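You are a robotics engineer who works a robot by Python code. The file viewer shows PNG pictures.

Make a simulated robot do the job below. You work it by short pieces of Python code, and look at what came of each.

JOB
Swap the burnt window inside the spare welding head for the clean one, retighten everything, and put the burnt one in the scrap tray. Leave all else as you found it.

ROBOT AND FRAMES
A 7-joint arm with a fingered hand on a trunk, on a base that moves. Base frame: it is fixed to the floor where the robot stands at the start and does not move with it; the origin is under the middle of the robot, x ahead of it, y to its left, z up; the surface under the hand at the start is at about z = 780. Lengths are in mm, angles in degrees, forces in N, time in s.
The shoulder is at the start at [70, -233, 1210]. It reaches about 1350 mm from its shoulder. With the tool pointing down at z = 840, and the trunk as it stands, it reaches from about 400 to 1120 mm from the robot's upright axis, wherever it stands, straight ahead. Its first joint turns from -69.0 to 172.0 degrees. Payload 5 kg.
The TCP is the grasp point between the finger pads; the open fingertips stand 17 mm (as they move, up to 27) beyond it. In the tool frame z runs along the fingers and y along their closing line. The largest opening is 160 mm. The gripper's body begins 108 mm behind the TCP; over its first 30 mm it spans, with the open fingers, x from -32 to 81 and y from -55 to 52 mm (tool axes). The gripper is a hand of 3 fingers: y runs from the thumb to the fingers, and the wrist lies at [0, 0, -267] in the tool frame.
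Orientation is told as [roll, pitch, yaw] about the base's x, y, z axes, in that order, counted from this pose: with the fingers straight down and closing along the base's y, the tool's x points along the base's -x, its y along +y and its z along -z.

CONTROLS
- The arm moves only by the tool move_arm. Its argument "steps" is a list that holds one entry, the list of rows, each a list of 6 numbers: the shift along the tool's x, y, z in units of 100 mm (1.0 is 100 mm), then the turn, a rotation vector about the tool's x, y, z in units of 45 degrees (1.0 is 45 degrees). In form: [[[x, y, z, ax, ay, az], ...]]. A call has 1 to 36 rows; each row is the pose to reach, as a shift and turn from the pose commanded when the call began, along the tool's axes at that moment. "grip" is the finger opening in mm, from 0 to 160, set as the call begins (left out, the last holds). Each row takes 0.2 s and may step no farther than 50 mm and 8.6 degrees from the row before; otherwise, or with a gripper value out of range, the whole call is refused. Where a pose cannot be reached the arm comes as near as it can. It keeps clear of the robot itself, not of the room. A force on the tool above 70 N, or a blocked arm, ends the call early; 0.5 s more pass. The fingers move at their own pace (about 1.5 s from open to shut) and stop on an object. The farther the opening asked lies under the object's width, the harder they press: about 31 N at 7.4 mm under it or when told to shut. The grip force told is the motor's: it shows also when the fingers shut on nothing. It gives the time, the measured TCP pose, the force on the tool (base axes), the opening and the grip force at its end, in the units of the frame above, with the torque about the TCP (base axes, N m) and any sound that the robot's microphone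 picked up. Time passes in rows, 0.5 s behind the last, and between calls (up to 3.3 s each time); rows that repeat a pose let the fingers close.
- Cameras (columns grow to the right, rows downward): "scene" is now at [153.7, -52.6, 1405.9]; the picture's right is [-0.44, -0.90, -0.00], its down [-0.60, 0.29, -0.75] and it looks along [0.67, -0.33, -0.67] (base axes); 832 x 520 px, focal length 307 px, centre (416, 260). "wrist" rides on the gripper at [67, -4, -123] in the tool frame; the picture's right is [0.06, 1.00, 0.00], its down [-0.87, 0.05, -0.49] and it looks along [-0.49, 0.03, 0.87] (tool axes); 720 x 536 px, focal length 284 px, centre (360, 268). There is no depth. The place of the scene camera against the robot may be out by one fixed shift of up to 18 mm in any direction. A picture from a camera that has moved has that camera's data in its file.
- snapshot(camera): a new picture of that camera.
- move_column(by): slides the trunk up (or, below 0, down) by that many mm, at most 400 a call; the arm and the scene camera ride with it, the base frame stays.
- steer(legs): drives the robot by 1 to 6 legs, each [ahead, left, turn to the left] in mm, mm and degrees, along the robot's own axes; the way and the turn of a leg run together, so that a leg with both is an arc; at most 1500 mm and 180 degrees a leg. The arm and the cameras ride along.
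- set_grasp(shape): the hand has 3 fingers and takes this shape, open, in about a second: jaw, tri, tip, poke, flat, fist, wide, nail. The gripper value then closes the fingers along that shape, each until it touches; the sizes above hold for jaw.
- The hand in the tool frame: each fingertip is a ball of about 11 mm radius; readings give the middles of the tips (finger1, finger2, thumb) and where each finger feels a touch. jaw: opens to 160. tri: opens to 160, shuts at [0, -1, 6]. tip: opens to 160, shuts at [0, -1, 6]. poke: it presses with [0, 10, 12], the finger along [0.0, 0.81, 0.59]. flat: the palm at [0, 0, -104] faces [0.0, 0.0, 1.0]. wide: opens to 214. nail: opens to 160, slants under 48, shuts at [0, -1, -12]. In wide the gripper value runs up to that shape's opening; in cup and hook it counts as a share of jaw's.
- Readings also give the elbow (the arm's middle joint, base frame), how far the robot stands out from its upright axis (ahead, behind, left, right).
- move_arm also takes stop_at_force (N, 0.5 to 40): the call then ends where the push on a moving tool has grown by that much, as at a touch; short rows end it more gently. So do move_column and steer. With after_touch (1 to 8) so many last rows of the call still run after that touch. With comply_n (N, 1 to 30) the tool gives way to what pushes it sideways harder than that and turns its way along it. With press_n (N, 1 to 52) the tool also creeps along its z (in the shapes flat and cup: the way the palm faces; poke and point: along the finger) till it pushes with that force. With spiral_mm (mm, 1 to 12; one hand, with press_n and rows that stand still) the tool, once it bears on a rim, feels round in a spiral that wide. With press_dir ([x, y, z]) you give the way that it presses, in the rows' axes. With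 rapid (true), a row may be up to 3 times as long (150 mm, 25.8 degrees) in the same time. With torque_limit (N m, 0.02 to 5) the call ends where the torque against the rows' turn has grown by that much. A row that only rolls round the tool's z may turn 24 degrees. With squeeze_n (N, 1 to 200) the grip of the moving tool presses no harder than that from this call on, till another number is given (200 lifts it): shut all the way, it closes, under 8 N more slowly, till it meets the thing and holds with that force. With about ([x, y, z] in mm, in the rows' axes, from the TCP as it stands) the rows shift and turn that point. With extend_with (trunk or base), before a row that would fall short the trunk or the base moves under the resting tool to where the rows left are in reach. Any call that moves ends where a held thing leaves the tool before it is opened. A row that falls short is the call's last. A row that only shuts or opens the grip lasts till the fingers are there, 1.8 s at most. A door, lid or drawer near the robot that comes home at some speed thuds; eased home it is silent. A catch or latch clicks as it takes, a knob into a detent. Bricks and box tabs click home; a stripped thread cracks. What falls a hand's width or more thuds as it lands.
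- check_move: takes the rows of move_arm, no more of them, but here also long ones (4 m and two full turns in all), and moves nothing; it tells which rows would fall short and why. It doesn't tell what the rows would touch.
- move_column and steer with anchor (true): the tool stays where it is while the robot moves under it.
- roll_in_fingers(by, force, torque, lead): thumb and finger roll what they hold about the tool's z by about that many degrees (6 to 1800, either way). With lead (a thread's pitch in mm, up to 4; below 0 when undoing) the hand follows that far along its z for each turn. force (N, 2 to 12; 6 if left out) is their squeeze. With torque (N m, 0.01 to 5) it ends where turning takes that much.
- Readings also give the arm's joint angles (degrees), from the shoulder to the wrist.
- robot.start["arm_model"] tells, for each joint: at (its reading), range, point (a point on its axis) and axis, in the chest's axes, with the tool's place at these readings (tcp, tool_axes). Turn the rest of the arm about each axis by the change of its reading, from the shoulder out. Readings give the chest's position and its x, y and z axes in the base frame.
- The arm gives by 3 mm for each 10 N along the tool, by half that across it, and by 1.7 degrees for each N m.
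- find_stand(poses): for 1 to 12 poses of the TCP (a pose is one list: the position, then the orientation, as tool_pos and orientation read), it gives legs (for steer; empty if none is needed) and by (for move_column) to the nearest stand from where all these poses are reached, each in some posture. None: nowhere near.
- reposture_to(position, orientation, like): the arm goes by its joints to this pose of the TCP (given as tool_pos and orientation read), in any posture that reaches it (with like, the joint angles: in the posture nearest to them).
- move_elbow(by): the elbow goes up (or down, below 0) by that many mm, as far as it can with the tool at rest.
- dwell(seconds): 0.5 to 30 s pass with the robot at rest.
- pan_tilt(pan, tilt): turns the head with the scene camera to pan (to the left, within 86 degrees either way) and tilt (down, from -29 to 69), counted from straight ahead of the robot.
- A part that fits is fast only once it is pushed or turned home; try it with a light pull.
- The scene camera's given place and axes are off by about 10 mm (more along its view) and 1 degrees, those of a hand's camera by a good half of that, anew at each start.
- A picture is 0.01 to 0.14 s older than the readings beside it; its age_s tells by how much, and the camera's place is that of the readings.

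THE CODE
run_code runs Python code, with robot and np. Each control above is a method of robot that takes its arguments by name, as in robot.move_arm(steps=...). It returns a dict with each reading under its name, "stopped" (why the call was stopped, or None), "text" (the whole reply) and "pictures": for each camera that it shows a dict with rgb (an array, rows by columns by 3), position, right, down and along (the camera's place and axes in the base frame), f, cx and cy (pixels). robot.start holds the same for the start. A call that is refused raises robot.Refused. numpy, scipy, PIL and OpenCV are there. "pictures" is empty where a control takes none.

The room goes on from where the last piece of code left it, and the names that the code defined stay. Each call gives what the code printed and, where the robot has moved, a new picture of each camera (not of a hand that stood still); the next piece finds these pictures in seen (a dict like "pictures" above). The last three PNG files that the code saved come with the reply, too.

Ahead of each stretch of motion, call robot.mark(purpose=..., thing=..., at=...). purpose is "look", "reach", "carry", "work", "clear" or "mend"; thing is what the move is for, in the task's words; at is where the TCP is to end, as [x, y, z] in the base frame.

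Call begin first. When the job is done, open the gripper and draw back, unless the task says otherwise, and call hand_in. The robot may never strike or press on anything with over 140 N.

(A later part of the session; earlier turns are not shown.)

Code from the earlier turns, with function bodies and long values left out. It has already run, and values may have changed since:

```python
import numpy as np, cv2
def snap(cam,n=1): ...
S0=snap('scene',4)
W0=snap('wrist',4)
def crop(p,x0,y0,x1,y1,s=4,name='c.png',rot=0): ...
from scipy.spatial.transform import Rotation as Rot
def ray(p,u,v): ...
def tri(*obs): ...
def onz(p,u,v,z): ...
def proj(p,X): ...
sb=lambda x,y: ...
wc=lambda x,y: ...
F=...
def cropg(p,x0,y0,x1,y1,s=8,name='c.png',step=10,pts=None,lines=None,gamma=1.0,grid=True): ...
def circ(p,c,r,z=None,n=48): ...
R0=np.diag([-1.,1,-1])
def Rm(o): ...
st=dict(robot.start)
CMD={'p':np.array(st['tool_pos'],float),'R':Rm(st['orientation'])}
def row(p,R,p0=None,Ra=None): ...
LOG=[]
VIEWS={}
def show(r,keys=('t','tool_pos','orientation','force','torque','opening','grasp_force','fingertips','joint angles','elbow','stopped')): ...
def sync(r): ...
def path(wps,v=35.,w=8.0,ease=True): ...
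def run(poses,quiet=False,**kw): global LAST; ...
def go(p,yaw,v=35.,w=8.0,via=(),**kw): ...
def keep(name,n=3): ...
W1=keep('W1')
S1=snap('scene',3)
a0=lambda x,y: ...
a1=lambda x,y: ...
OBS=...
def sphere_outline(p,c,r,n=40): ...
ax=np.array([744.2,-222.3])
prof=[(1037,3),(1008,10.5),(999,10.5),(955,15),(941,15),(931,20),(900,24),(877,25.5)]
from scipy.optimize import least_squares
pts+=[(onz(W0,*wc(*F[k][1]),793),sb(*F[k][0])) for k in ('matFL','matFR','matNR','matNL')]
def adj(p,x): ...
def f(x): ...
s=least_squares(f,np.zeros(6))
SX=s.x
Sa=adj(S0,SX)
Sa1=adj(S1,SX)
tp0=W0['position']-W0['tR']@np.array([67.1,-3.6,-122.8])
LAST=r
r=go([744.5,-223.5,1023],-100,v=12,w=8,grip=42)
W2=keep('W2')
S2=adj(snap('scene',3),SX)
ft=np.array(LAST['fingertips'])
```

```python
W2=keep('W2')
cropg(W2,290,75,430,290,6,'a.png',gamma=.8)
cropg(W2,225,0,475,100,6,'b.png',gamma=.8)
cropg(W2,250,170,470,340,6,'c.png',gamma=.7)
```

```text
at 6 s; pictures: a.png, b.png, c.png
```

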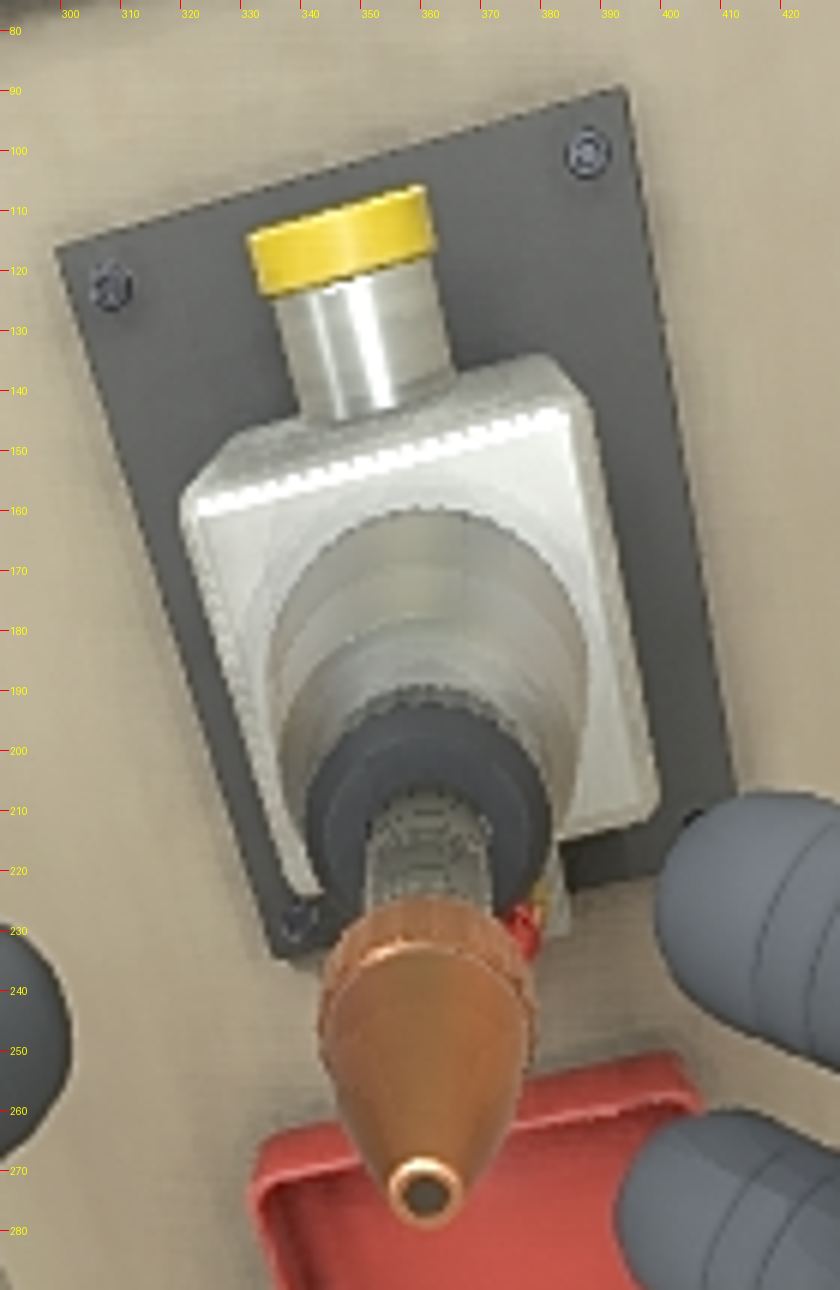

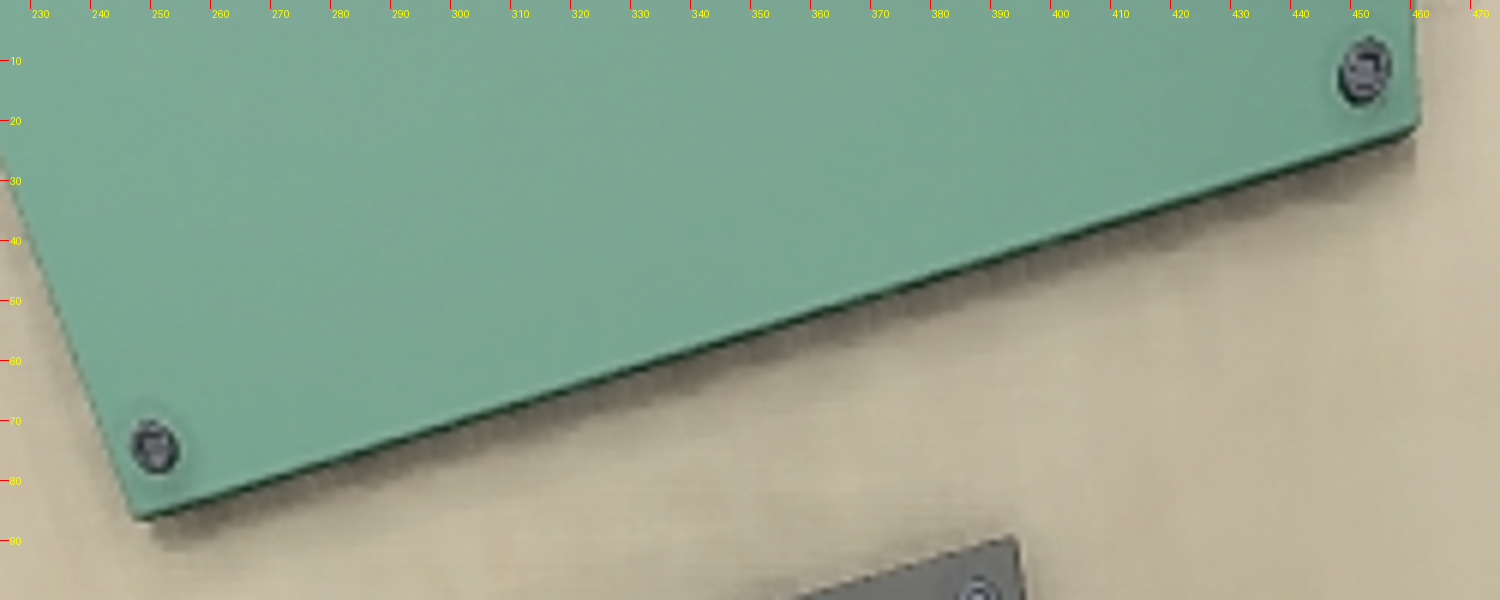

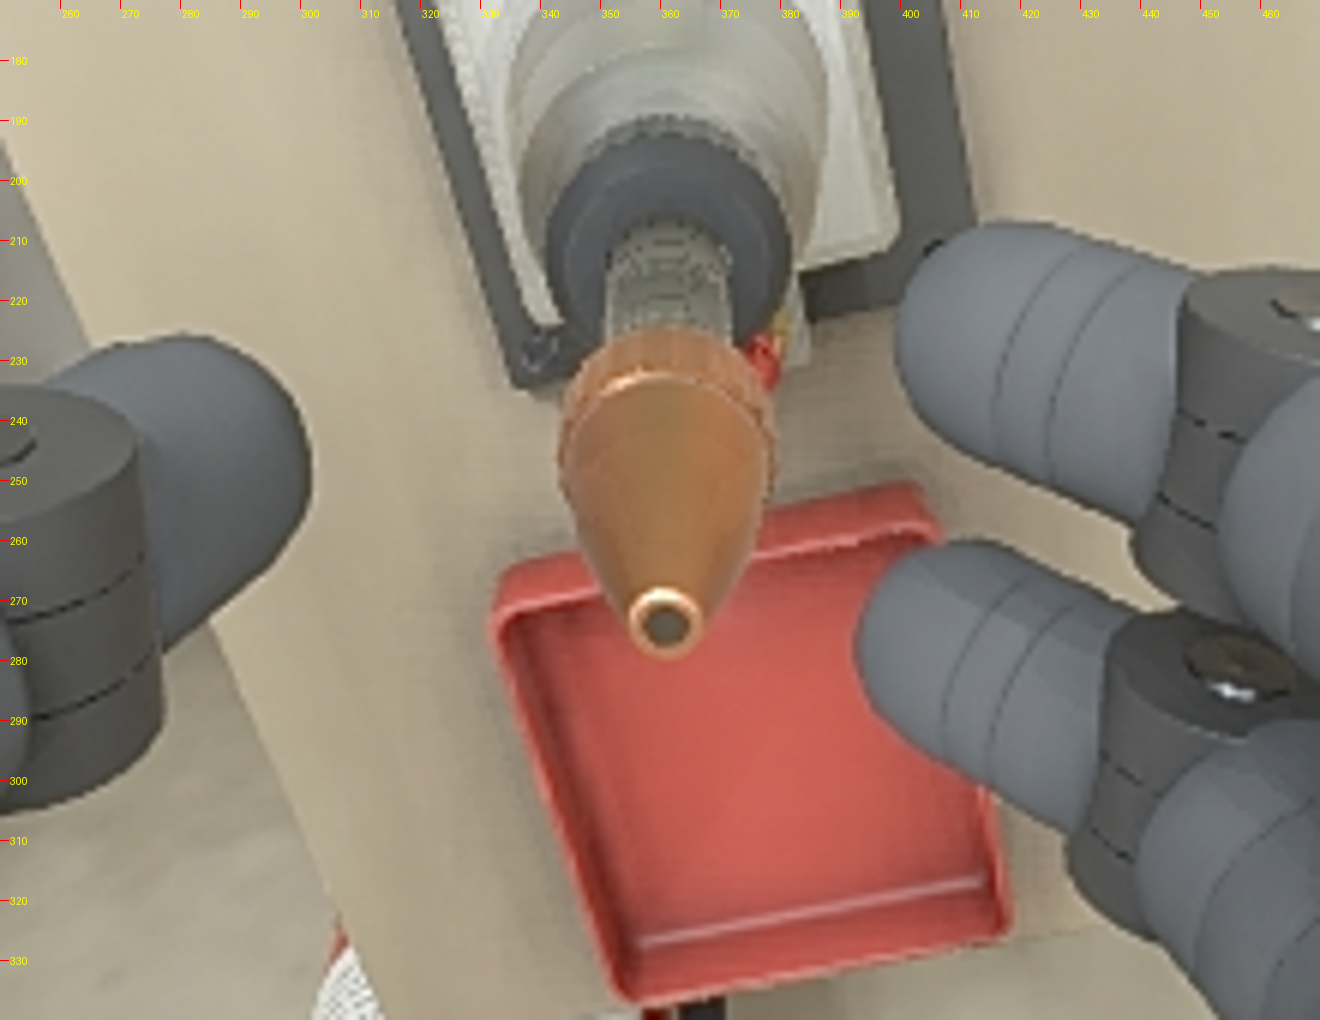

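```python
a2=lambda x,y:(290+x/6,75+y/6); b2=lambda x,y:(225+x/6,y/6); c1=lambda x,y:(300+x/6,y/6); c0=lambda x,y:(360+x/6,110+y/6)
OBS['plNL']['W2']=a2(111,286); OBS['plFL']['W2']=a2(587,154); OBS['plNR']['W2']=a2(298,919); OBS['tip']['W2']=a2(425,1194)
OBS['plcNL']['W2']=a2(55,247); OBS['plcFL']['W2']=a2(626,86); OBS['plcNR']['W2']=a2(273,958)
OBS['matNR']={'W0':c0(90,182),'W1':c1(123,147),'W2':b2(155,446)}
OBS['matFR']={'W0':c0(122,955),'W1':c1(1089,612),'W2':b2(1365,69)}
OBS['matcNR']={'W0':c0(54,144),'W1':c1(70,184),'W2':b2(135,516)}
OBS['matcFR']={'W0':c0(94,977),'W1':c1(1100,668),'W2':b2(1420,122)}
OBS['matNL']={'W0':c0(953,117)}; OBS['matFL']={'W0':c0(807,914)}
CT=np.array([67.15,-3.58,-122.74]); CR=np.array([[0.0616,0.9981,0.0001],[-0.8692,0.0537,-0.4915],[-0.4906,0.0302,0.871]]).T
def toolof(p):
    Rc=np.c_[p['right'],p['down'],p['along']]; U,_,Vt=np.linalg.svd(Rc@CR.T); R=U@Vt
    return p['position']-R@CT,R
def wcam(p,m,e=np.zeros(6)):
    tp,R=toolof(p); R=Rot.from_rotvec(e[3:],degrees=True).as_matrix()@R; tp=tp+e[:3]
    Rc=R@Rot.from_rotvec(m[3:6],degrees=True).as_matrix()@CR
    q=dict(p); q['position']=tp+R@(CT+m[:3]); q['right'],q['down'],q['along']=Rc.T; q['tp']=tp;q['tR']=R
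    return q
def bundle(ftw=1.0,verbose=True):
    names=[k for k in OBS if len(OBS[k])>1]; vs=sorted({n for k in names for n in OBS[k]})
    X0=np.array([tri(*[(VIEWS[n],*uv) for n,uv in OBS[k].items()])[0] for k in names])
    def f(x):
        m=x[:6];E=x[6:6+6*len(vs)].reshape(-1,6);X=x[6+6*len(vs):].reshape(-1,3)
        cams={n:wcam(VIEWS[n],m,e) for n,e in zip(vs,E)}; res=[m[:3]/4,m[3:]/.5,(E[:,:3]/.6).ravel(),(E[:,3:]/.1).ravel()]
        D=dict(zip(names,X))
        for k in names:
            for n,uv in OBS[k].items(): res.append((proj(cams[n],D[k])-uv)/.35)
        for grp in (('plNL','plNR','plFL'),('plcNL','plcNR','plcFL'),('matNR','matFR','matNL','matFL'),('matcNR','matcFR')):
            z=np.array([D[k][2] for k in grp if k in D]); res.append((z-z.mean())/.3)
        res.append(((D['plNR']+D['plFL'])/2-D['tip'])[:2]/.5)
        c=cams['W2']; P=[proj(c,c['tp']+c['tR']@np.array(t)) for t in ([15,29.5,7],[-15,29.5,7],[0,-32,6])]
        e=np.array(P)-np.array([[416.7,225],[410,276.7],[281.7,247.5]])
        res.append(ftw*(e[0]/4+e[1]/4+e[2]/2)/2.0)
        return np.concatenate(res)
    s=least_squares(f,np.r_[np.zeros(6+6*len(vs)),X0.ravel()],loss='soft_l1',f_scale=2)
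    cov=np.linalg.inv(s.jac.T@s.jac); sd=np.sqrt(np.diag(cov))
    D=dict(zip(names,s.x[6+6*len(vs):].reshape(-1,3))); SD=dict(zip(names,sd[6+6*len(vs):].reshape(-1,3)))
    E=dict(zip(vs,s.x[6:6+6*len(vs)].reshape(-1,6)))
    if verbose:
        print('cost',s.cost,len(s.fun),'mount',s.x[:6],sd[:6],'ft',s.fun[-2:]*2)
        for n in vs: print(n,E[n])
        for k in names: print(k,D[k],SD[k])
    return s.x[:6],D,E
bundle(0.01); MNT,D,E=bundle(1)
c=wcam(W2,MNT,E['W2']); print('tip in tool',c['tR'].T@(D['tip']-c['tp']),c['tp'],toolof(W2)[0])
```

```text
cost 6.98037957845242 104 mount [-0.05  3.78  0.05  0.14  0.07  0.15] [1.3  1.18 4.   0.11 0.13 0.45] ft [0.02 0.08]
W0 [-0.07 -0.14 -0.02 -0.   -0.   -0.03]
W1 [ 0.33  0.34  0.14  0.01 -0.01 -0.03]
W2 [-0.25 -0.19 -0.12 -0.    0.02  0.05]
plNL [ 694.82 -163.23  783.72] [0.88 0.91 6.07]
plNR [ 711.29 -293.4   783.73] [1.03 1.22 6.07]
plFL [ 785.37 -151.52  783.69] [1.5  1.33 6.08]
tip [ 748.25 -222.51 1030.33] [1.03 0.87 4.49]
plcNL [ 684.76 -155.71  778.76] [0.91 0.96 6.14]
plcFL [ 793.47 -141.56  778.79] [1.63 1.44 6.15]
plcNR [ 703.81 -303.76  778.81] [1.07 1.34 6.14]
matNR [ 642.74 -111.5   783.27] [1.19 1.34 6.1 ]
matFR [852.45 -84.22 783.29] [2.39 2.16 6.12]
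matcNR [ 635.32 -120.9   780.35] [1.17 1.26 6.12]
matcFR [862.4  -91.18 780.36] [2.46 2.17 6.14]
cost 9.289397696324421 104 mount [-0.44  4.42 -6.59  0.16  0.06  0.3 ] [1.17 1.   3.05 0.11 0.13 0.46] ft [1.82 1.86]
W0 [-0.04 -0.37  0.06 -0.02 -0.   -0.03]
W1 [ 0.22  0.33  0.14  0.02 -0.01 -0.04]
W2 [-0.19  0.04 -0.2  -0.    0.01  0.05]
plNL [ 695.3  -163.32  790.08] [0.84 0.84 4.37]
plNR [ 711.45 -293.63  790.09] [0.95 1.18 4.37]
plFL [ 785.95 -151.84  790.04] [1.34 1.25 4.38]
tip [ 748.67 -222.75 1036.85] [0.85 0.88 2.97]
plcNL [ 685.26 -155.76  785.11] [0.88 0.88 4.47]
plcFL [ 794.08 -141.9   785.14] [1.47 1.35 4.48]
plcNR [ 703.92 -304.    785.16] [1.01 1.3  4.48]
matNR [ 643.31 -111.41  789.6 ] [1.18 1.23 4.44]
matFR [853.24 -84.69 789.62] [2.21 2.01 4.46]
matcNR [ 635.86 -120.8   786.69] [1.16 1.17 4.47]
matcFR [863.18 -91.68 786.7 ] [2.28 2.03 4.49]
tip in tool [ -1.54   4.74 -13.6 ] [ 744.24 -220.47 1023.25] [ 744.43 -220.5  1023.45]
at 6 s; pictures: none, as the robot has not moved
```

```python
def hold(n=3,**kw): return run([(CMD['p'].copy(),CMD['R'].copy())]*n,**kw)
r=go([748.7,-225.6,1022],-100,v=6,grip=30,quiet=True)
print(r['tool_pos'],r['force'])
r=hold(4,grip=0,squeeze_n=20)
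W3=keep('W3'); print(toolof(W3)[0])
cropg(W3,280,170,450,320,7,'a.png',gamma=.7)
```

```text
[747.6, -224.2, 1022.9] [0.5, -0.5, 0.7]
t: 9.2
tool_pos: [746.8, -223.7, 1021.4]
orientation: [-0.1, -0.3, -99.7]
force: [-2.2, 0.1, -0.4]
mean force: [-0.27, 0.08, 0.04]
torque: [0.0, -0.01, -0.01]
opening: 7.2
grasp_force: 14.2
shape: tri
fingertips: [[14.9, 7.4, 5.0], [-15.3, 9.5, 4.7], [0.0, -17.2, 3.0]]
touch: [[7.9, 5.0, 8.8], [-7.3, 4.0, 9.3], [0.4, -7.7, 4.8]]
joint angles: [126.7, 35.9, -122.5, 106.6, -73.1, 24.9, 165.7]
elbow: [460.8, -537.4, 1476.5]
joints allow a turn about the tool's z of: [0.0, -340.0]
trunk travel left (down, up): [-600.0, 340.0]
robot x, y, heading: [-2.8, -1.7, -0.1]
stands out: [814.0, 280.0, 280.0, 638.0]
chest position: [4.9, -3.7, 1209.3]
chest axes: [[1.0, 0.0, -0.0044], [0.0, 1.0, 0.0039], [0.0044, -0.0039, 1.0]]
head pan, tilt: [-26.0, 41.4]
[ 747.18 -223.44 1021.82]
at 9 s; pictures: scene, wrist, a.png
```

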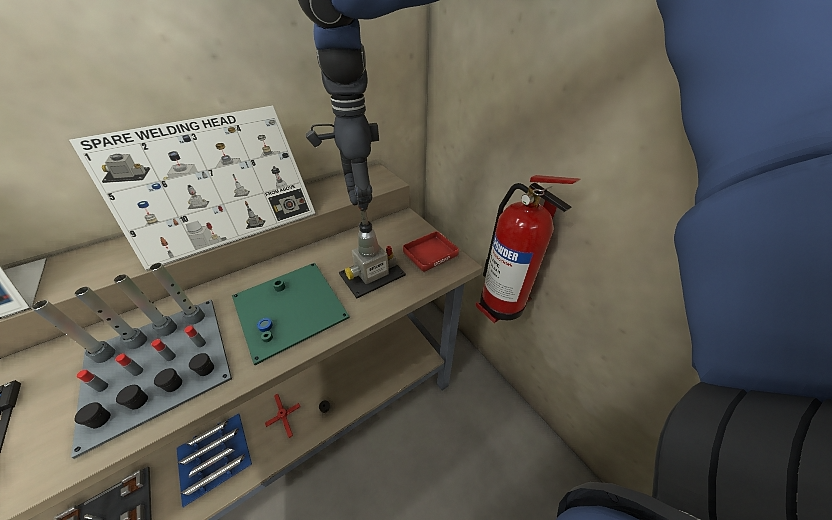

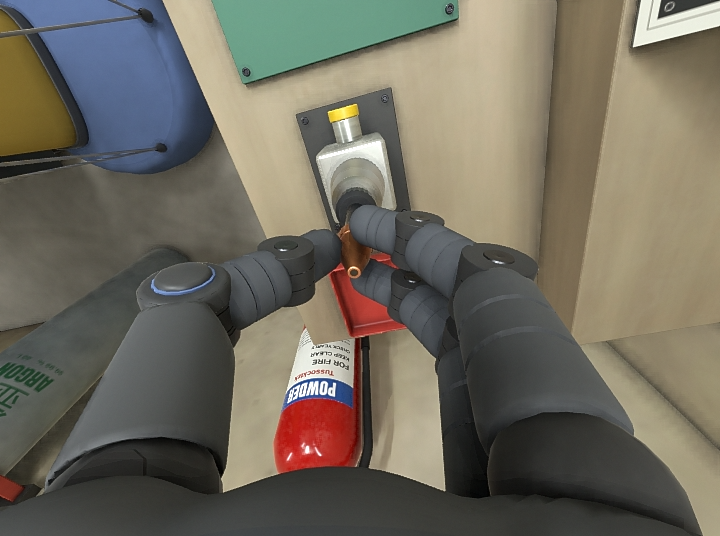

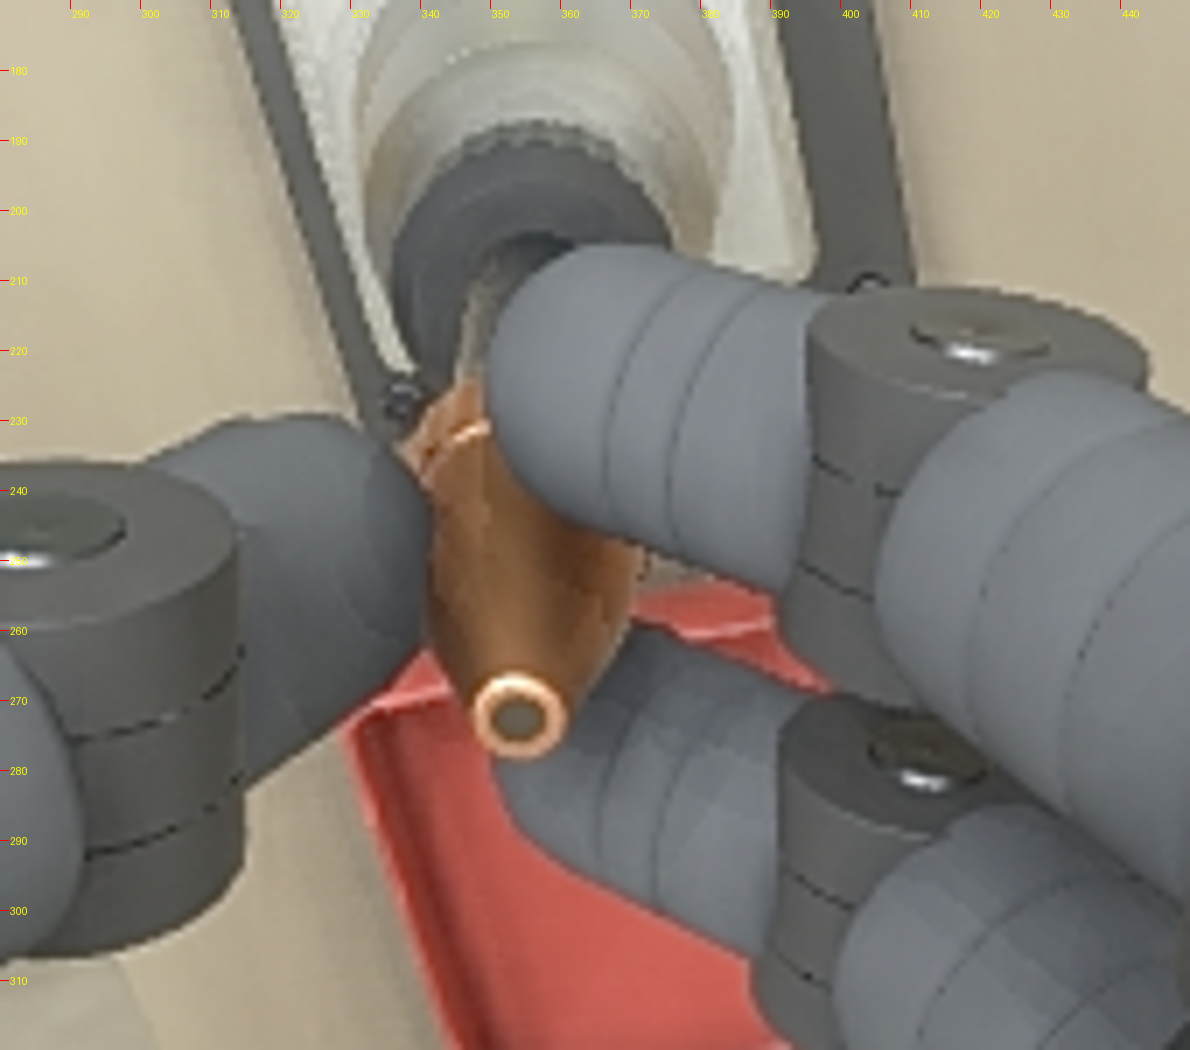

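```python
def yawof(R): return float(Rot.from_matrix(R@R0).as_euler('xyz',degrees=True)[2])
YAW=-100.
def brief(r): print('t',r['t'],'p',r['tool_pos'],'o',r['orientation'],'F',r['force'],r.get('mean force',''),'T',r['torque'],'op',r['opening'],r['grasp_force'],'J7',r['joint angles'][6],'stop',r['stopped'],{k:r[k] for k in r if 'sound' in k or 'heard' in k})
def turn(d,step=24.,lead=0.,dz=0.,ease=True,**kw):
    """turn about the vertical by d degrees (+ anticlockwise from above), rising lead mm per turn"""
    global YAW
    T=abs(d)/step
    if ease and T>1.5: n=int(np.ceil(T+1)); inc=np.ones(n); inc[0]=inc[-1]=.5
    else: n=max(1,int(np.ceil(T-1e-9))); inc=np.ones(n)
    s=np.cumsum(inc)/inc.sum()
    rows=[[0,0,-(lead*d/360+dz)*x/100,0,0,-d*x/45] for x in s]
    global LAST
    r=robot.move_arm(steps=[[[float(v) for v in q] for q in rows]],**kw); LAST=r; LOG.append(r)
    if r['stopped']:
        y=r['orientation'][2]; want=YAW+d
        c=[y+360*k for k in (-2,-1,0,1,2)]; y=min(c,key=lambda a:abs(a-(YAW+d/2)))
        CMD['p']=CMD['p']+[0,0,(lead*d/360+dz)*(y-YAW)/d]; YAW=y
    else:
        YAW+=d; CMD['p']=CMD['p']+[0,0,lead*d/360+dz]
    CMD['R']=Rm([0,0,YAW]); brief(r); return r
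robot.mark(purpose='work',thing='copper nozzle: unscrew',at=[748,-223,1022])
for d in (3,3,4,6):
    r=turn(d,step=3)
    if abs(r['torque'][2])>0.5: break
print(r['text'])
W4=keep('W4'); cropg(W4,280,170,450,320,7,'a.png',gamma=.7)
```

```text
t 9.8 p [747.0, -223.8, 1021.6] o [-0.1, -0.2, -97.3] F [-3.3, -1.4, -0.3]  T [-0.06, -0.03, -0.02] op 6.4 20.0 J7 163.2 stop None {}
t 10.3 p [746.9, -223.8, 1021.6] o [0.1, -0.4, -94.3] F [-1.7, -1.0, -0.3]  T [-0.07, -0.06, -0.09] op 6.5 19.9 J7 160.6 stop None {}
t 11.0 p [746.9, -224.0, 1021.5] o [0.2, -0.4, -90.6] F [-3.1, -0.9, -1.0]  T [-0.01, -0.06, -0.17] op 6.5 20.1 J7 157.0 stop None {}
t 11.8 p [746.9, -224.1, 1021.6] o [0.1, -0.2, -84.6] F [-3.3, -3.5, 0.5]  T [-0.09, -0.04, -0.19] op 6.5 20.2 J7 151.0 stop None {}
t: 11.8
tool_pos: [746.9, -224.1, 1021.6]
orientation: [0.1, -0.2, -84.6]
force: [-3.3, -3.5, 0.5]
torque: [-0.09, -0.04, -0.19]
opening: 6.5
grasp_force: 20.2
shape: tri
fingertips: [[15.5, 7.7, 5.2], [-14.9, 7.9, 4.9], [0.0, -17.2, 3.0]]
touch: [[9.2, 5.0, 13.0], [-9.4, 5.0, 13.8], [-0.7, -7.6, 5.1]]
joint angles: [127.4, 35.6, -123.7, 106.9, -71.8, 24.9, 151.0]
elbow: [463.1, -533.0, 1482.5]
joints allow a turn about the tool's z of: [20.0, -320.0]
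trunk travel left (down, up): [-600.0, 340.0]
robot x, y, heading: [-2.8, -1.7, -0.1]
stands out: [812.0, 280.0, 280.0, 637.0]
chest position: [4.9, -4.2, 1210.3]
chest axes: [[1.0, -0.0002, -0.0043], [0.0002, 1.0, 0.004], [0.0043, -0.004, 1.0]]
head pan, tilt: [-26.0, 41.4]
at 12 s; pictures: scene, wrist, a.png
```

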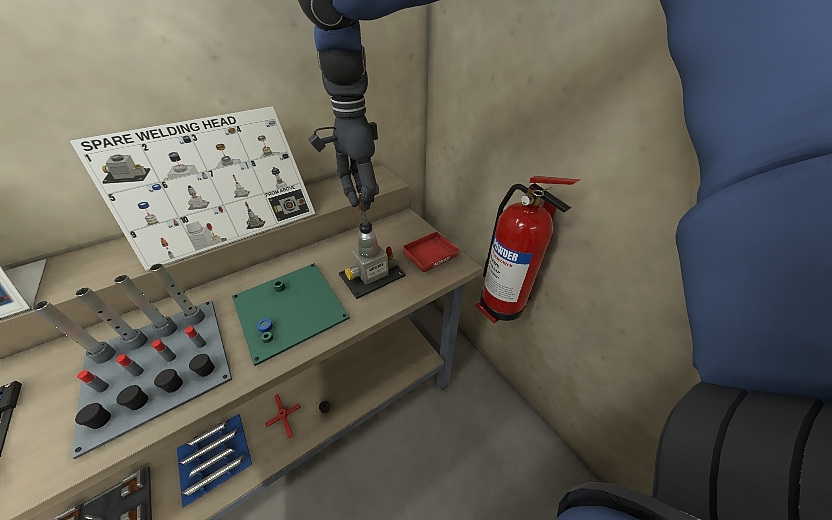

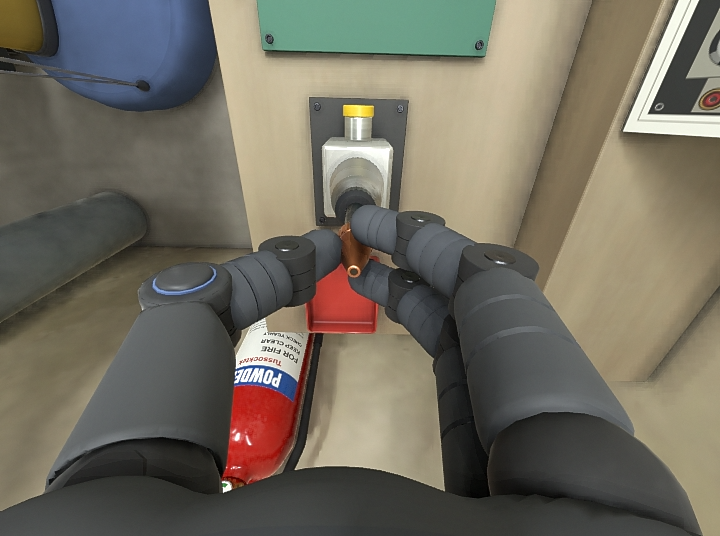

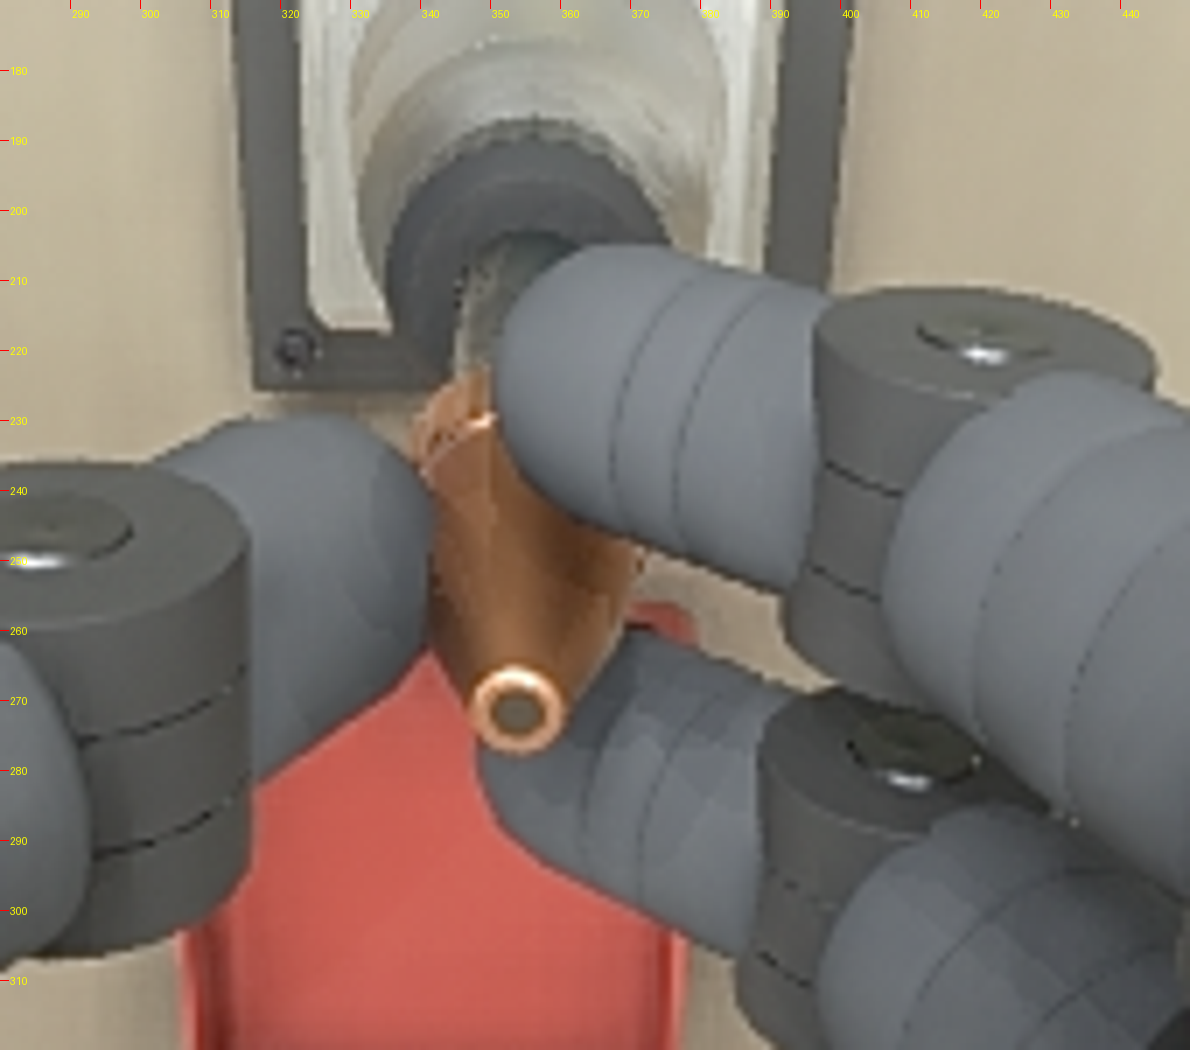

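```python
for d in (8,12,20):
    r=turn(d,step=5,lead=1.0); print(r['fingertips'],r.get('touch'))
    if abs(r['torque'][2])>0.5: break
W4=keep('W4b'); cropg(W4,280,170,450,320,7,'a.png',gamma=.7)
```

```text
t 12.6 p [746.8, -224.2, 1021.6] o [0.2, -0.3, -76.3] F [-3.1, -3.4, -0.1]  T [-0.09, -0.11, -0.2] op 6.5 20.6 J7 142.9 stop None {}
[[15.5, 7.7, 5.2], [-14.9, 7.9, 4.9], [0.0, -17.2, 3.0]] [[9.2, 4.8, 14.3], [-8.9, 5.2, 13.7], [-0.2, -7.9, 5.4]]
t 13.6 p [746.9, -224.0, 1021.6] o [-0.1, -0.4, -64.1] F [-3.1, -5.2, 0.1]  T [-0.04, -0.08, -0.1] op 6.5 20.1 J7 131.0 stop None {}
[[15.5, 7.7, 5.2], [-14.9, 7.9, 4.9], [0.0, -17.2, 3.0]] [[9.5, 5.1, 13.2], [-8.7, 5.6, 14.1], [0.2, -8.0, 5.2]]
t 14.8 p [747.0, -224.2, 1021.7] o [-0.1, -0.3, -44.1] F [-5.0, -3.5, 0.4]  T [0.03, -0.07, -0.02] op 6.5 20.0 J7 111.3 stop None {}
[[15.5, 7.7, 5.2], [-14.9, 7.9, 4.9], [0.0, -17.2, 3.0]] [[9.5, 5.3, 13.8], [-8.2, 5.3, 12.8], [-0.1, -8.4, 4.7]]
at 15 s; pictures: scene, wrist, a.png
```

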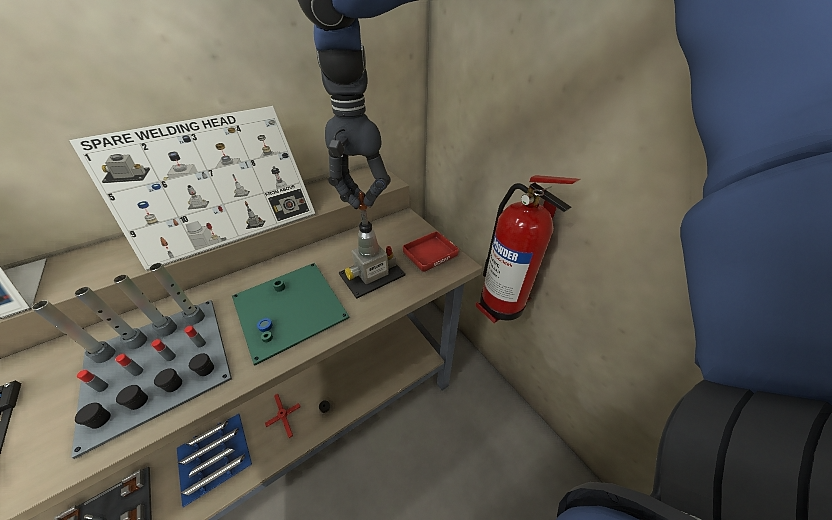

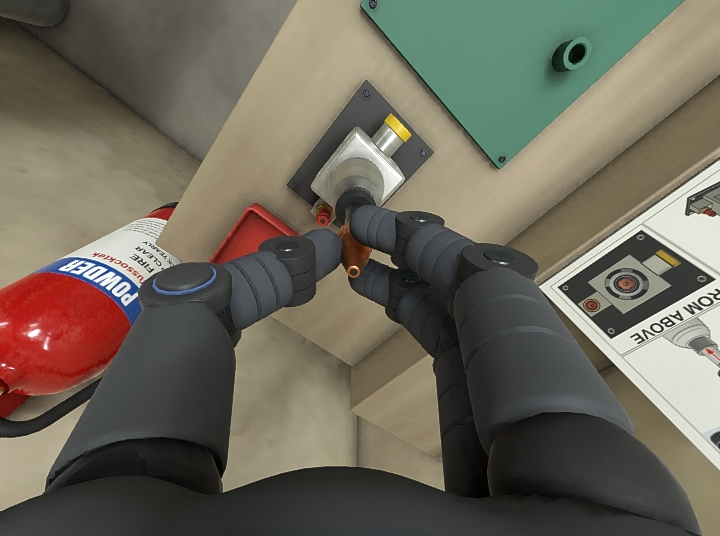

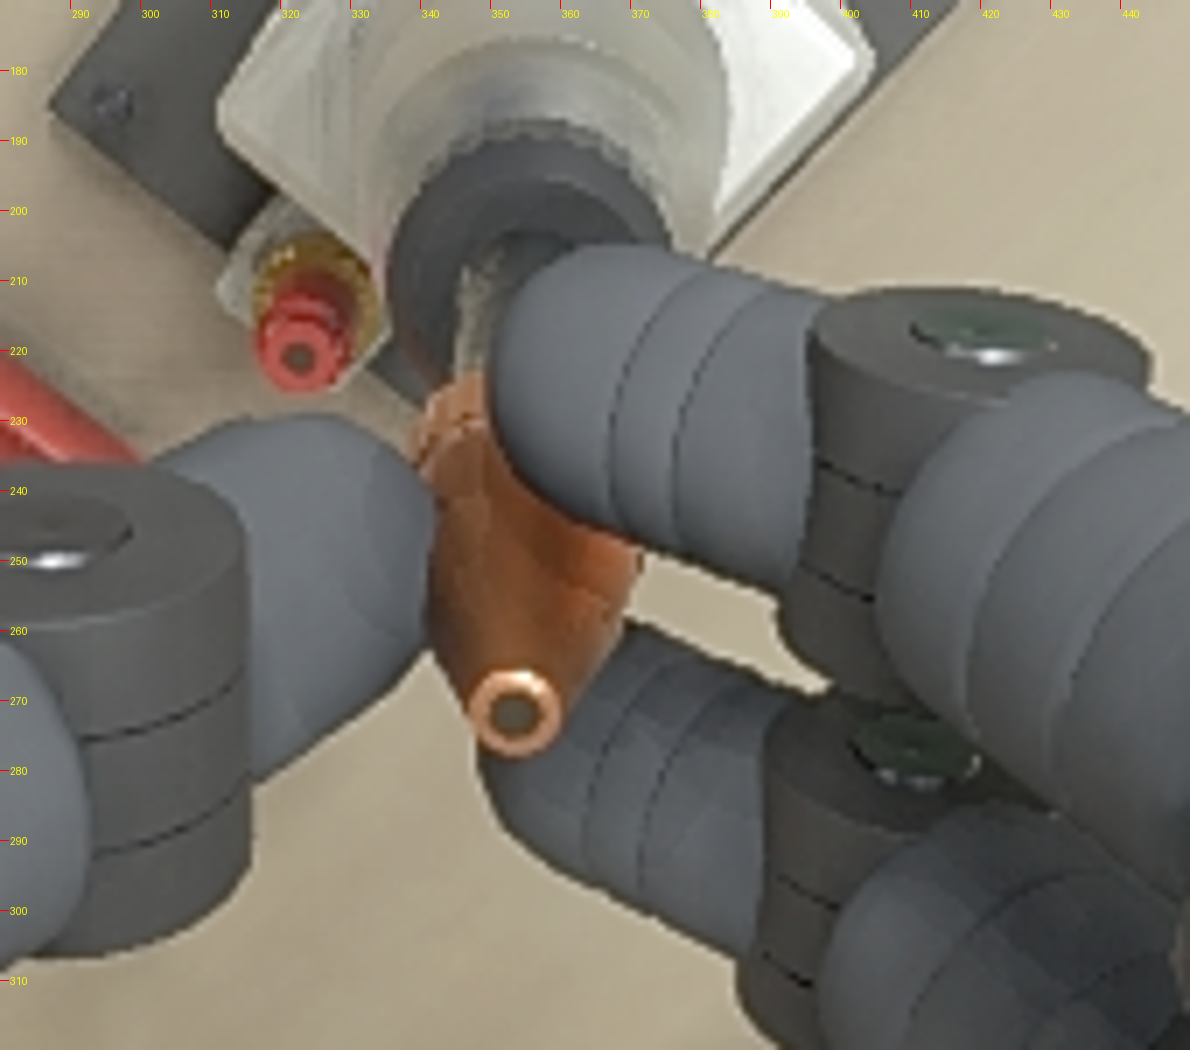

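```python
def turn(d,step=24.,lead=0.,dz=0.,dxy=(0,0),ease=True,tail=0,quiet=False,**kw):
    """turn about the vertical by d degrees (+ anticlockwise from above), rising lead mm per turn"""
    global YAW,LAST
    T=abs(d)/step
    if ease and T>1.5: n=int(np.ceil(T+1)); inc=np.ones(n); inc[0]=inc[-1]=.5
    else: n=max(1,int(np.ceil(T-1e-9))); inc=np.ones(n)
    s=list(np.cumsum(inc)/inc.sum())+[1.]*tail
    sh=np.array([dxy[0],dxy[1],lead*d/360+dz]); t=CMD['R'].T@sh/100
    rows=[list(t*x)+[0,0,-d*x/45] for x in s]
    r=robot.move_arm(steps=[[[float(v) for v in q] for q in rows]],**kw); LAST=r; LOG.append(r)
    if r['stopped']:
        y=r['orientation'][2]
        c=[y+360*k for k in (-2,-1,0,1,2)]; y=min(c,key=lambda a:abs(a-(YAW+d/2)))
        CMD['p']=CMD['p']+sh*((y-YAW)/d if d else 0); YAW=y
    else:
        YAW+=d; CMD['p']=CMD['p']+sh
    CMD['R']=Rm([0,0,YAW])
    if not quiet: brief(r)
    return r
r=turn(135,lead=1.5,dxy=(-0.7,-0.6),tail=2)
W5=keep('W5')
if abs(r['mean force'][2])<8 and np.hypot(*r['mean force'][:2])<15:
    r=turn(135,lead=1.5,dz=0.5,tail=2)
    W6=keep('W6')
print(YAW,CMD['p'],r['fingertips'],r.get('touch'))
cropg(W5,280,170,450,320,5,'a.png',gamma=.7);cropg(W6,280,170,450,320,5,'b.png',gamma=.7)
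```

```text
t 16.7 p [748.3, -224.0, 1022.7] o [0.5, 0.1, 91.3] F [3.4, -5.2, 0.3] [1.71, -3.98, 0.52] T [-0.06, 0.09, -0.02] op 6.4 20.3 J7 -21.6 stop None {}
t 19.0 p [748.3, -224.3, 1023.2] o [0.0, 0.0, -134.0] F [-0.8, 1.7, 0.7] [0.31, 0.94, -0.04] T [-0.03, -0.02, -0.01] op 4.3 13.1 J7 -154.9 stop None {}
226.0 [ 748.   -226.2  1023.74] [[16.1, 8.4, 5.5], [-14.9, 9.1, 6.5], [-0.2, -16.4, 4.6]] [[8.9, 4.5, 14.0], [-8.7, 6.2, 13.2], [-0.2, -7.5, 6.3]]
at 19 s; pictures: scene, wrist, a.png, b.png
```

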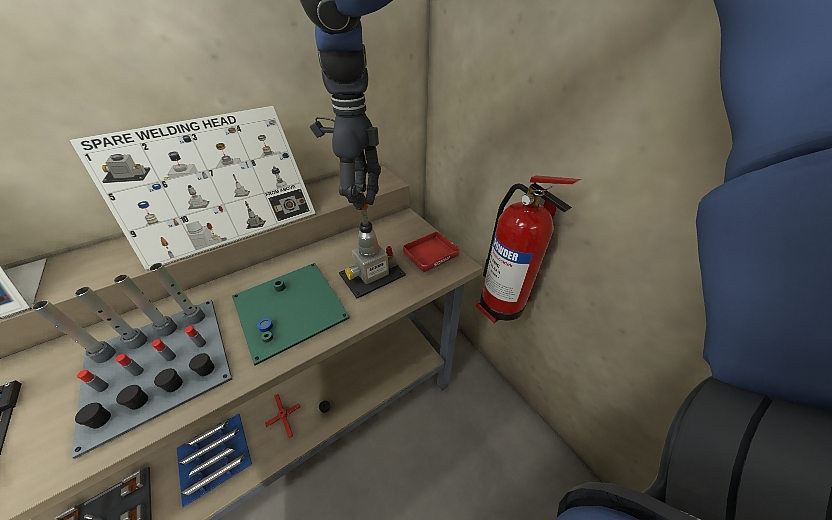

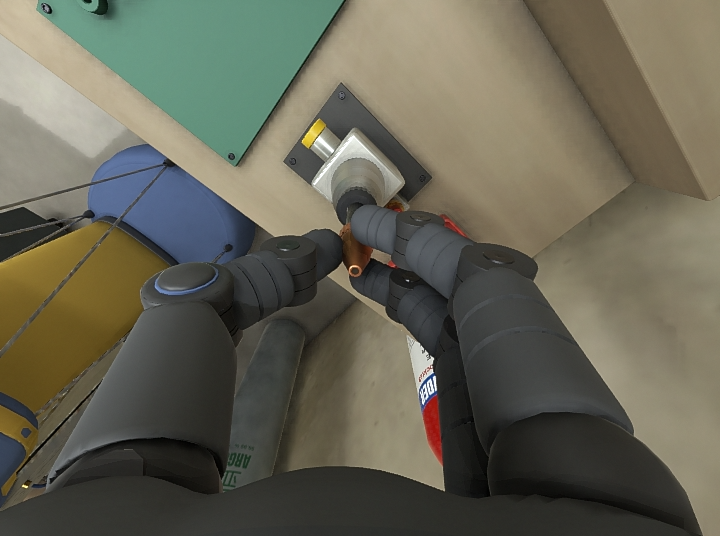

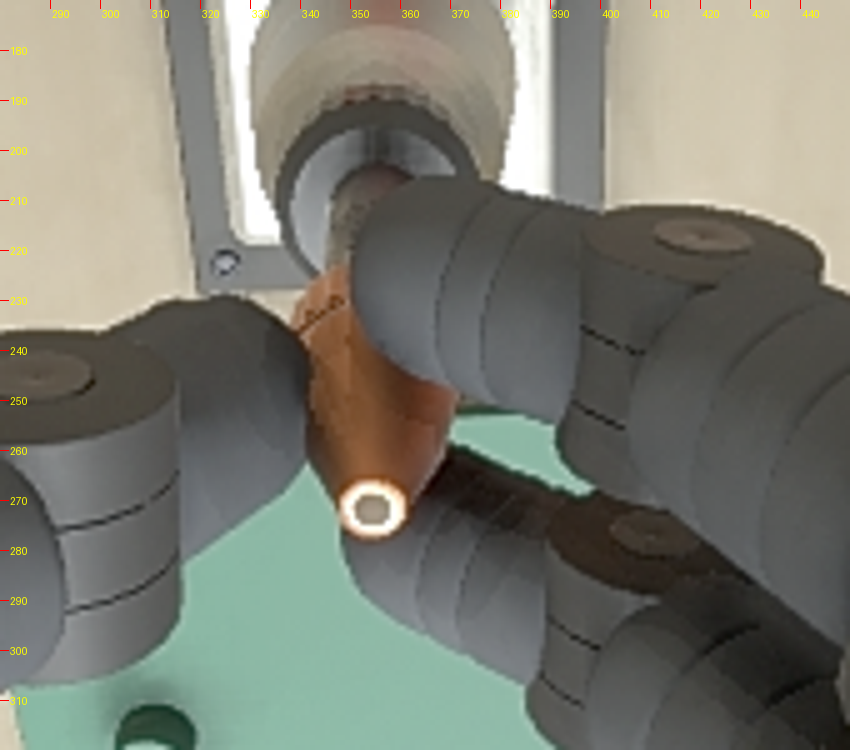

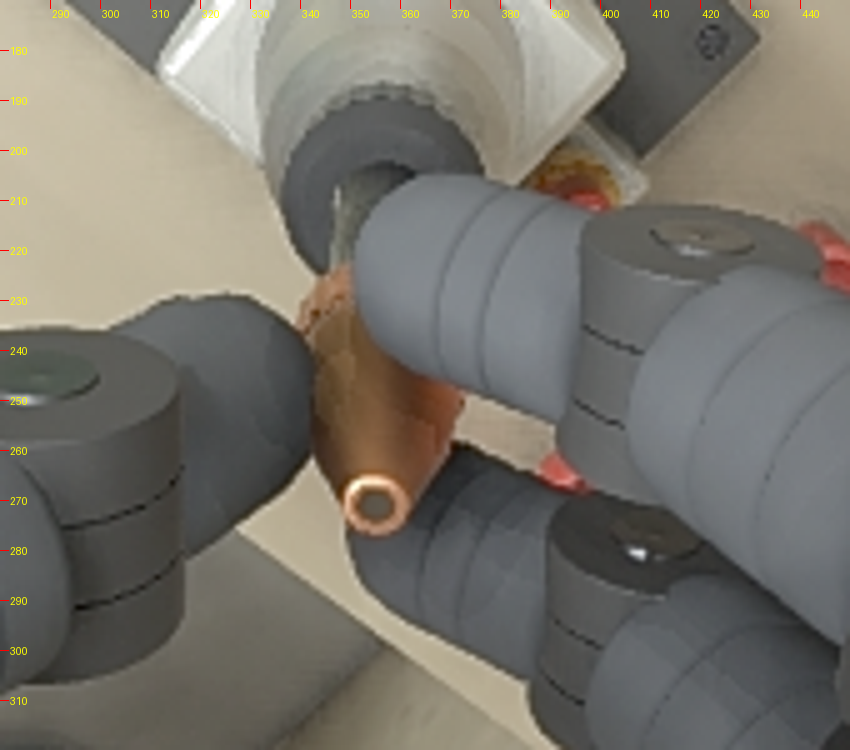

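```python
r=turn(8,dz=2.0,tail=3)
print(r['fingertips'],r.get('touch'))
W7=keep('W7');cropg(W7,280,170,450,320,5,'a.png',gamma=.7)
```

```text
t 20.1 p [748.3, -224.3, 1023.6] o [0.2, -0.1, -126.1] F [-1.1, -0.5, -2.3] [-1.51, 1.67, -2.46] T [-0.07, -0.06, -0.02] op 3.5 20.7 J7 -163.5 stop None {}
[[16.1, 8.4, 5.5], [-14.3, 8.0, 5.3], [-0.2, -16.4, 4.6]] [[8.4, 4.7, 14.8], [-10.1, 6.0, 14.0], [0.1, -6.7, 5.7]]
at 20 s; pictures: scene, wrist, a.png
```

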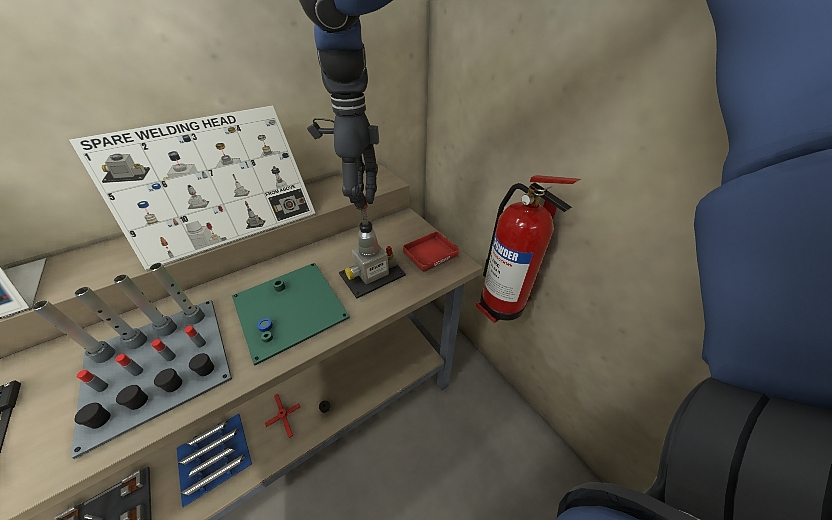

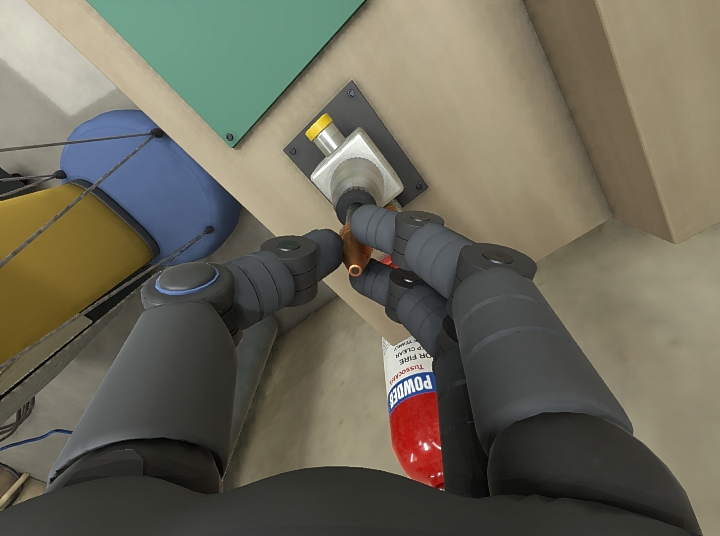

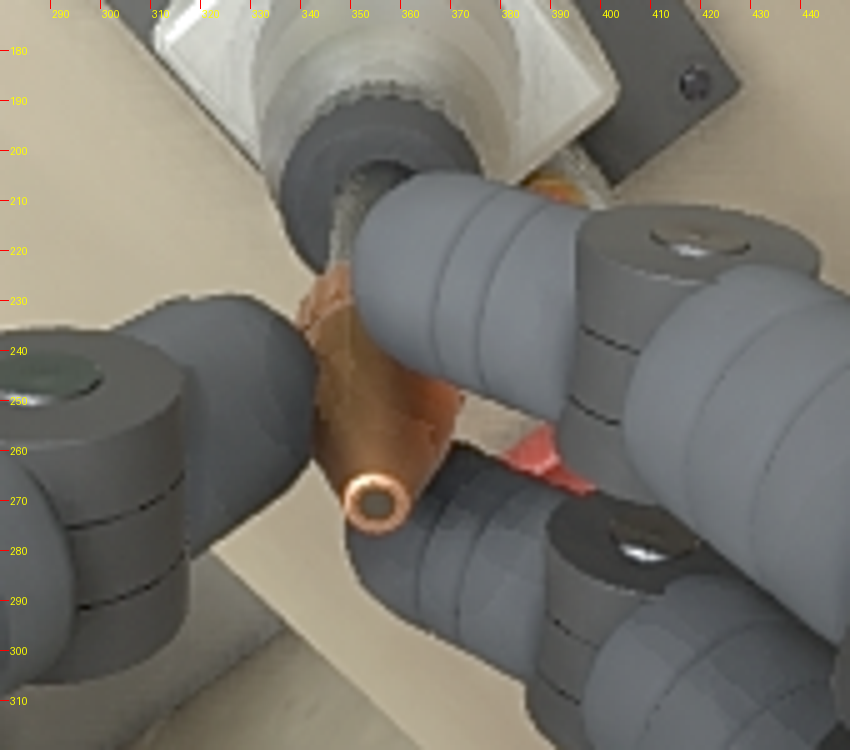

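```python
_turn=turn
def turn(d,step=24.,lead=0.,dz=0.,dxy=(0,0),ease=True,head=0,tail=0,quiet=False,**kw):
    global YAW,LAST
    T=abs(d)/step
    if ease and T>1.5: n=int(np.ceil(T+1)); inc=np.ones(n); inc[0]=inc[-1]=.5
    else: n=max(1,int(np.ceil(T-1e-9))); inc=np.ones(n)
    s=[0.]*head+list(np.cumsum(inc)/inc.sum())+[1.]*tail
    sh=np.array([dxy[0],dxy[1],lead*d/360+dz]); t=CMD['R'].T@sh/100
    rows=[list(t*x)+[0,0,-d*x/45] for x in s]
    r=robot.move_arm(steps=[[[float(v) for v in q] for q in rows]],**kw); LAST=r; LOG.append(r)
    if r['stopped']:
        y=r['orientation'][2]
        c=[y+360*k for k in (-2,-1,0,1,2)]; y=min(c,key=lambda a:abs(a-(YAW+d/2)))
        CMD['p']=CMD['p']+sh*((y-YAW)/d if d else 0); YAW=y
    else:
        YAW+=d; CMD['p']=CMD['p']+sh
    CMD['R']=Rm([0,0,YAW])
    if not quiet: brief(r)
    return r
NZ=334
r=turn(-330,step=23.5,head=1,dz=1022.5-CMD['p'][2],grip=28)
W8=keep('W8')
r=hold(2,grip=0,squeeze_n=15,quiet=True); brief(r); print(r['fingertips'],r.get('touch'))
r=turn(165,step=23.5,lead=1.0,dz=1.0,tail=3); NZ+=165
W9=keep('W9')
print(r['fingertips'],r.get('touch'),CMD['p'])
cropg(W8,280,170,450,320,5,'a.png',gamma=.7);cropg(W9,280,170,450,320,5,'b.png',gamma=.7)
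```

```text
t 25.0 p [747.0, -223.2, 1024.5] o [0.1, -0.3, -96.1] F [0.4, 0.5, -0.3]  T [-0.01, -0.04, -0.01] op 28.4 0.0 J7 161.8 stop None {}
t 26.7 p [746.3, -225.0, 1022.9] o [0.1, -0.2, -95.9] F [-0.5, 0.0, -0.4] [-0.19, -0.11, 0.36] T [-0.02, -0.02, -0.01] op 5.2 11.0 J7 161.5 stop None {}
[[15.1, 8.0, 4.5], [-14.4, 8.8, 6.7], [0.4, -16.9, 4.8]] [[7.0, 2.6, 5.8], [-8.6, 4.8, 9.5], [-1.7, -8.0, 5.8]]
t 29.2 p [748.2, -226.1, 1024.5] o [-0.2, 0.0, 69.2] F [2.9, -3.9, 0.2] [1.86, -3.47, 0.12] T [0.01, 0.05, -0.03] op 4.1 15.4 J7 -1.4 stop None {}
[[15.5, 6.5, 4.4], [-15.3, 8.2, 6.9], [0.4, -16.9, 4.8]] [[8.3, 4.2, 12.2], [-9.0, 5.3, 12.2], [-1.0, -8.7, 6.6]] [ 748.   -226.2  1023.96]
at 29 s; pictures: scene, wrist, a.png, b.png
```

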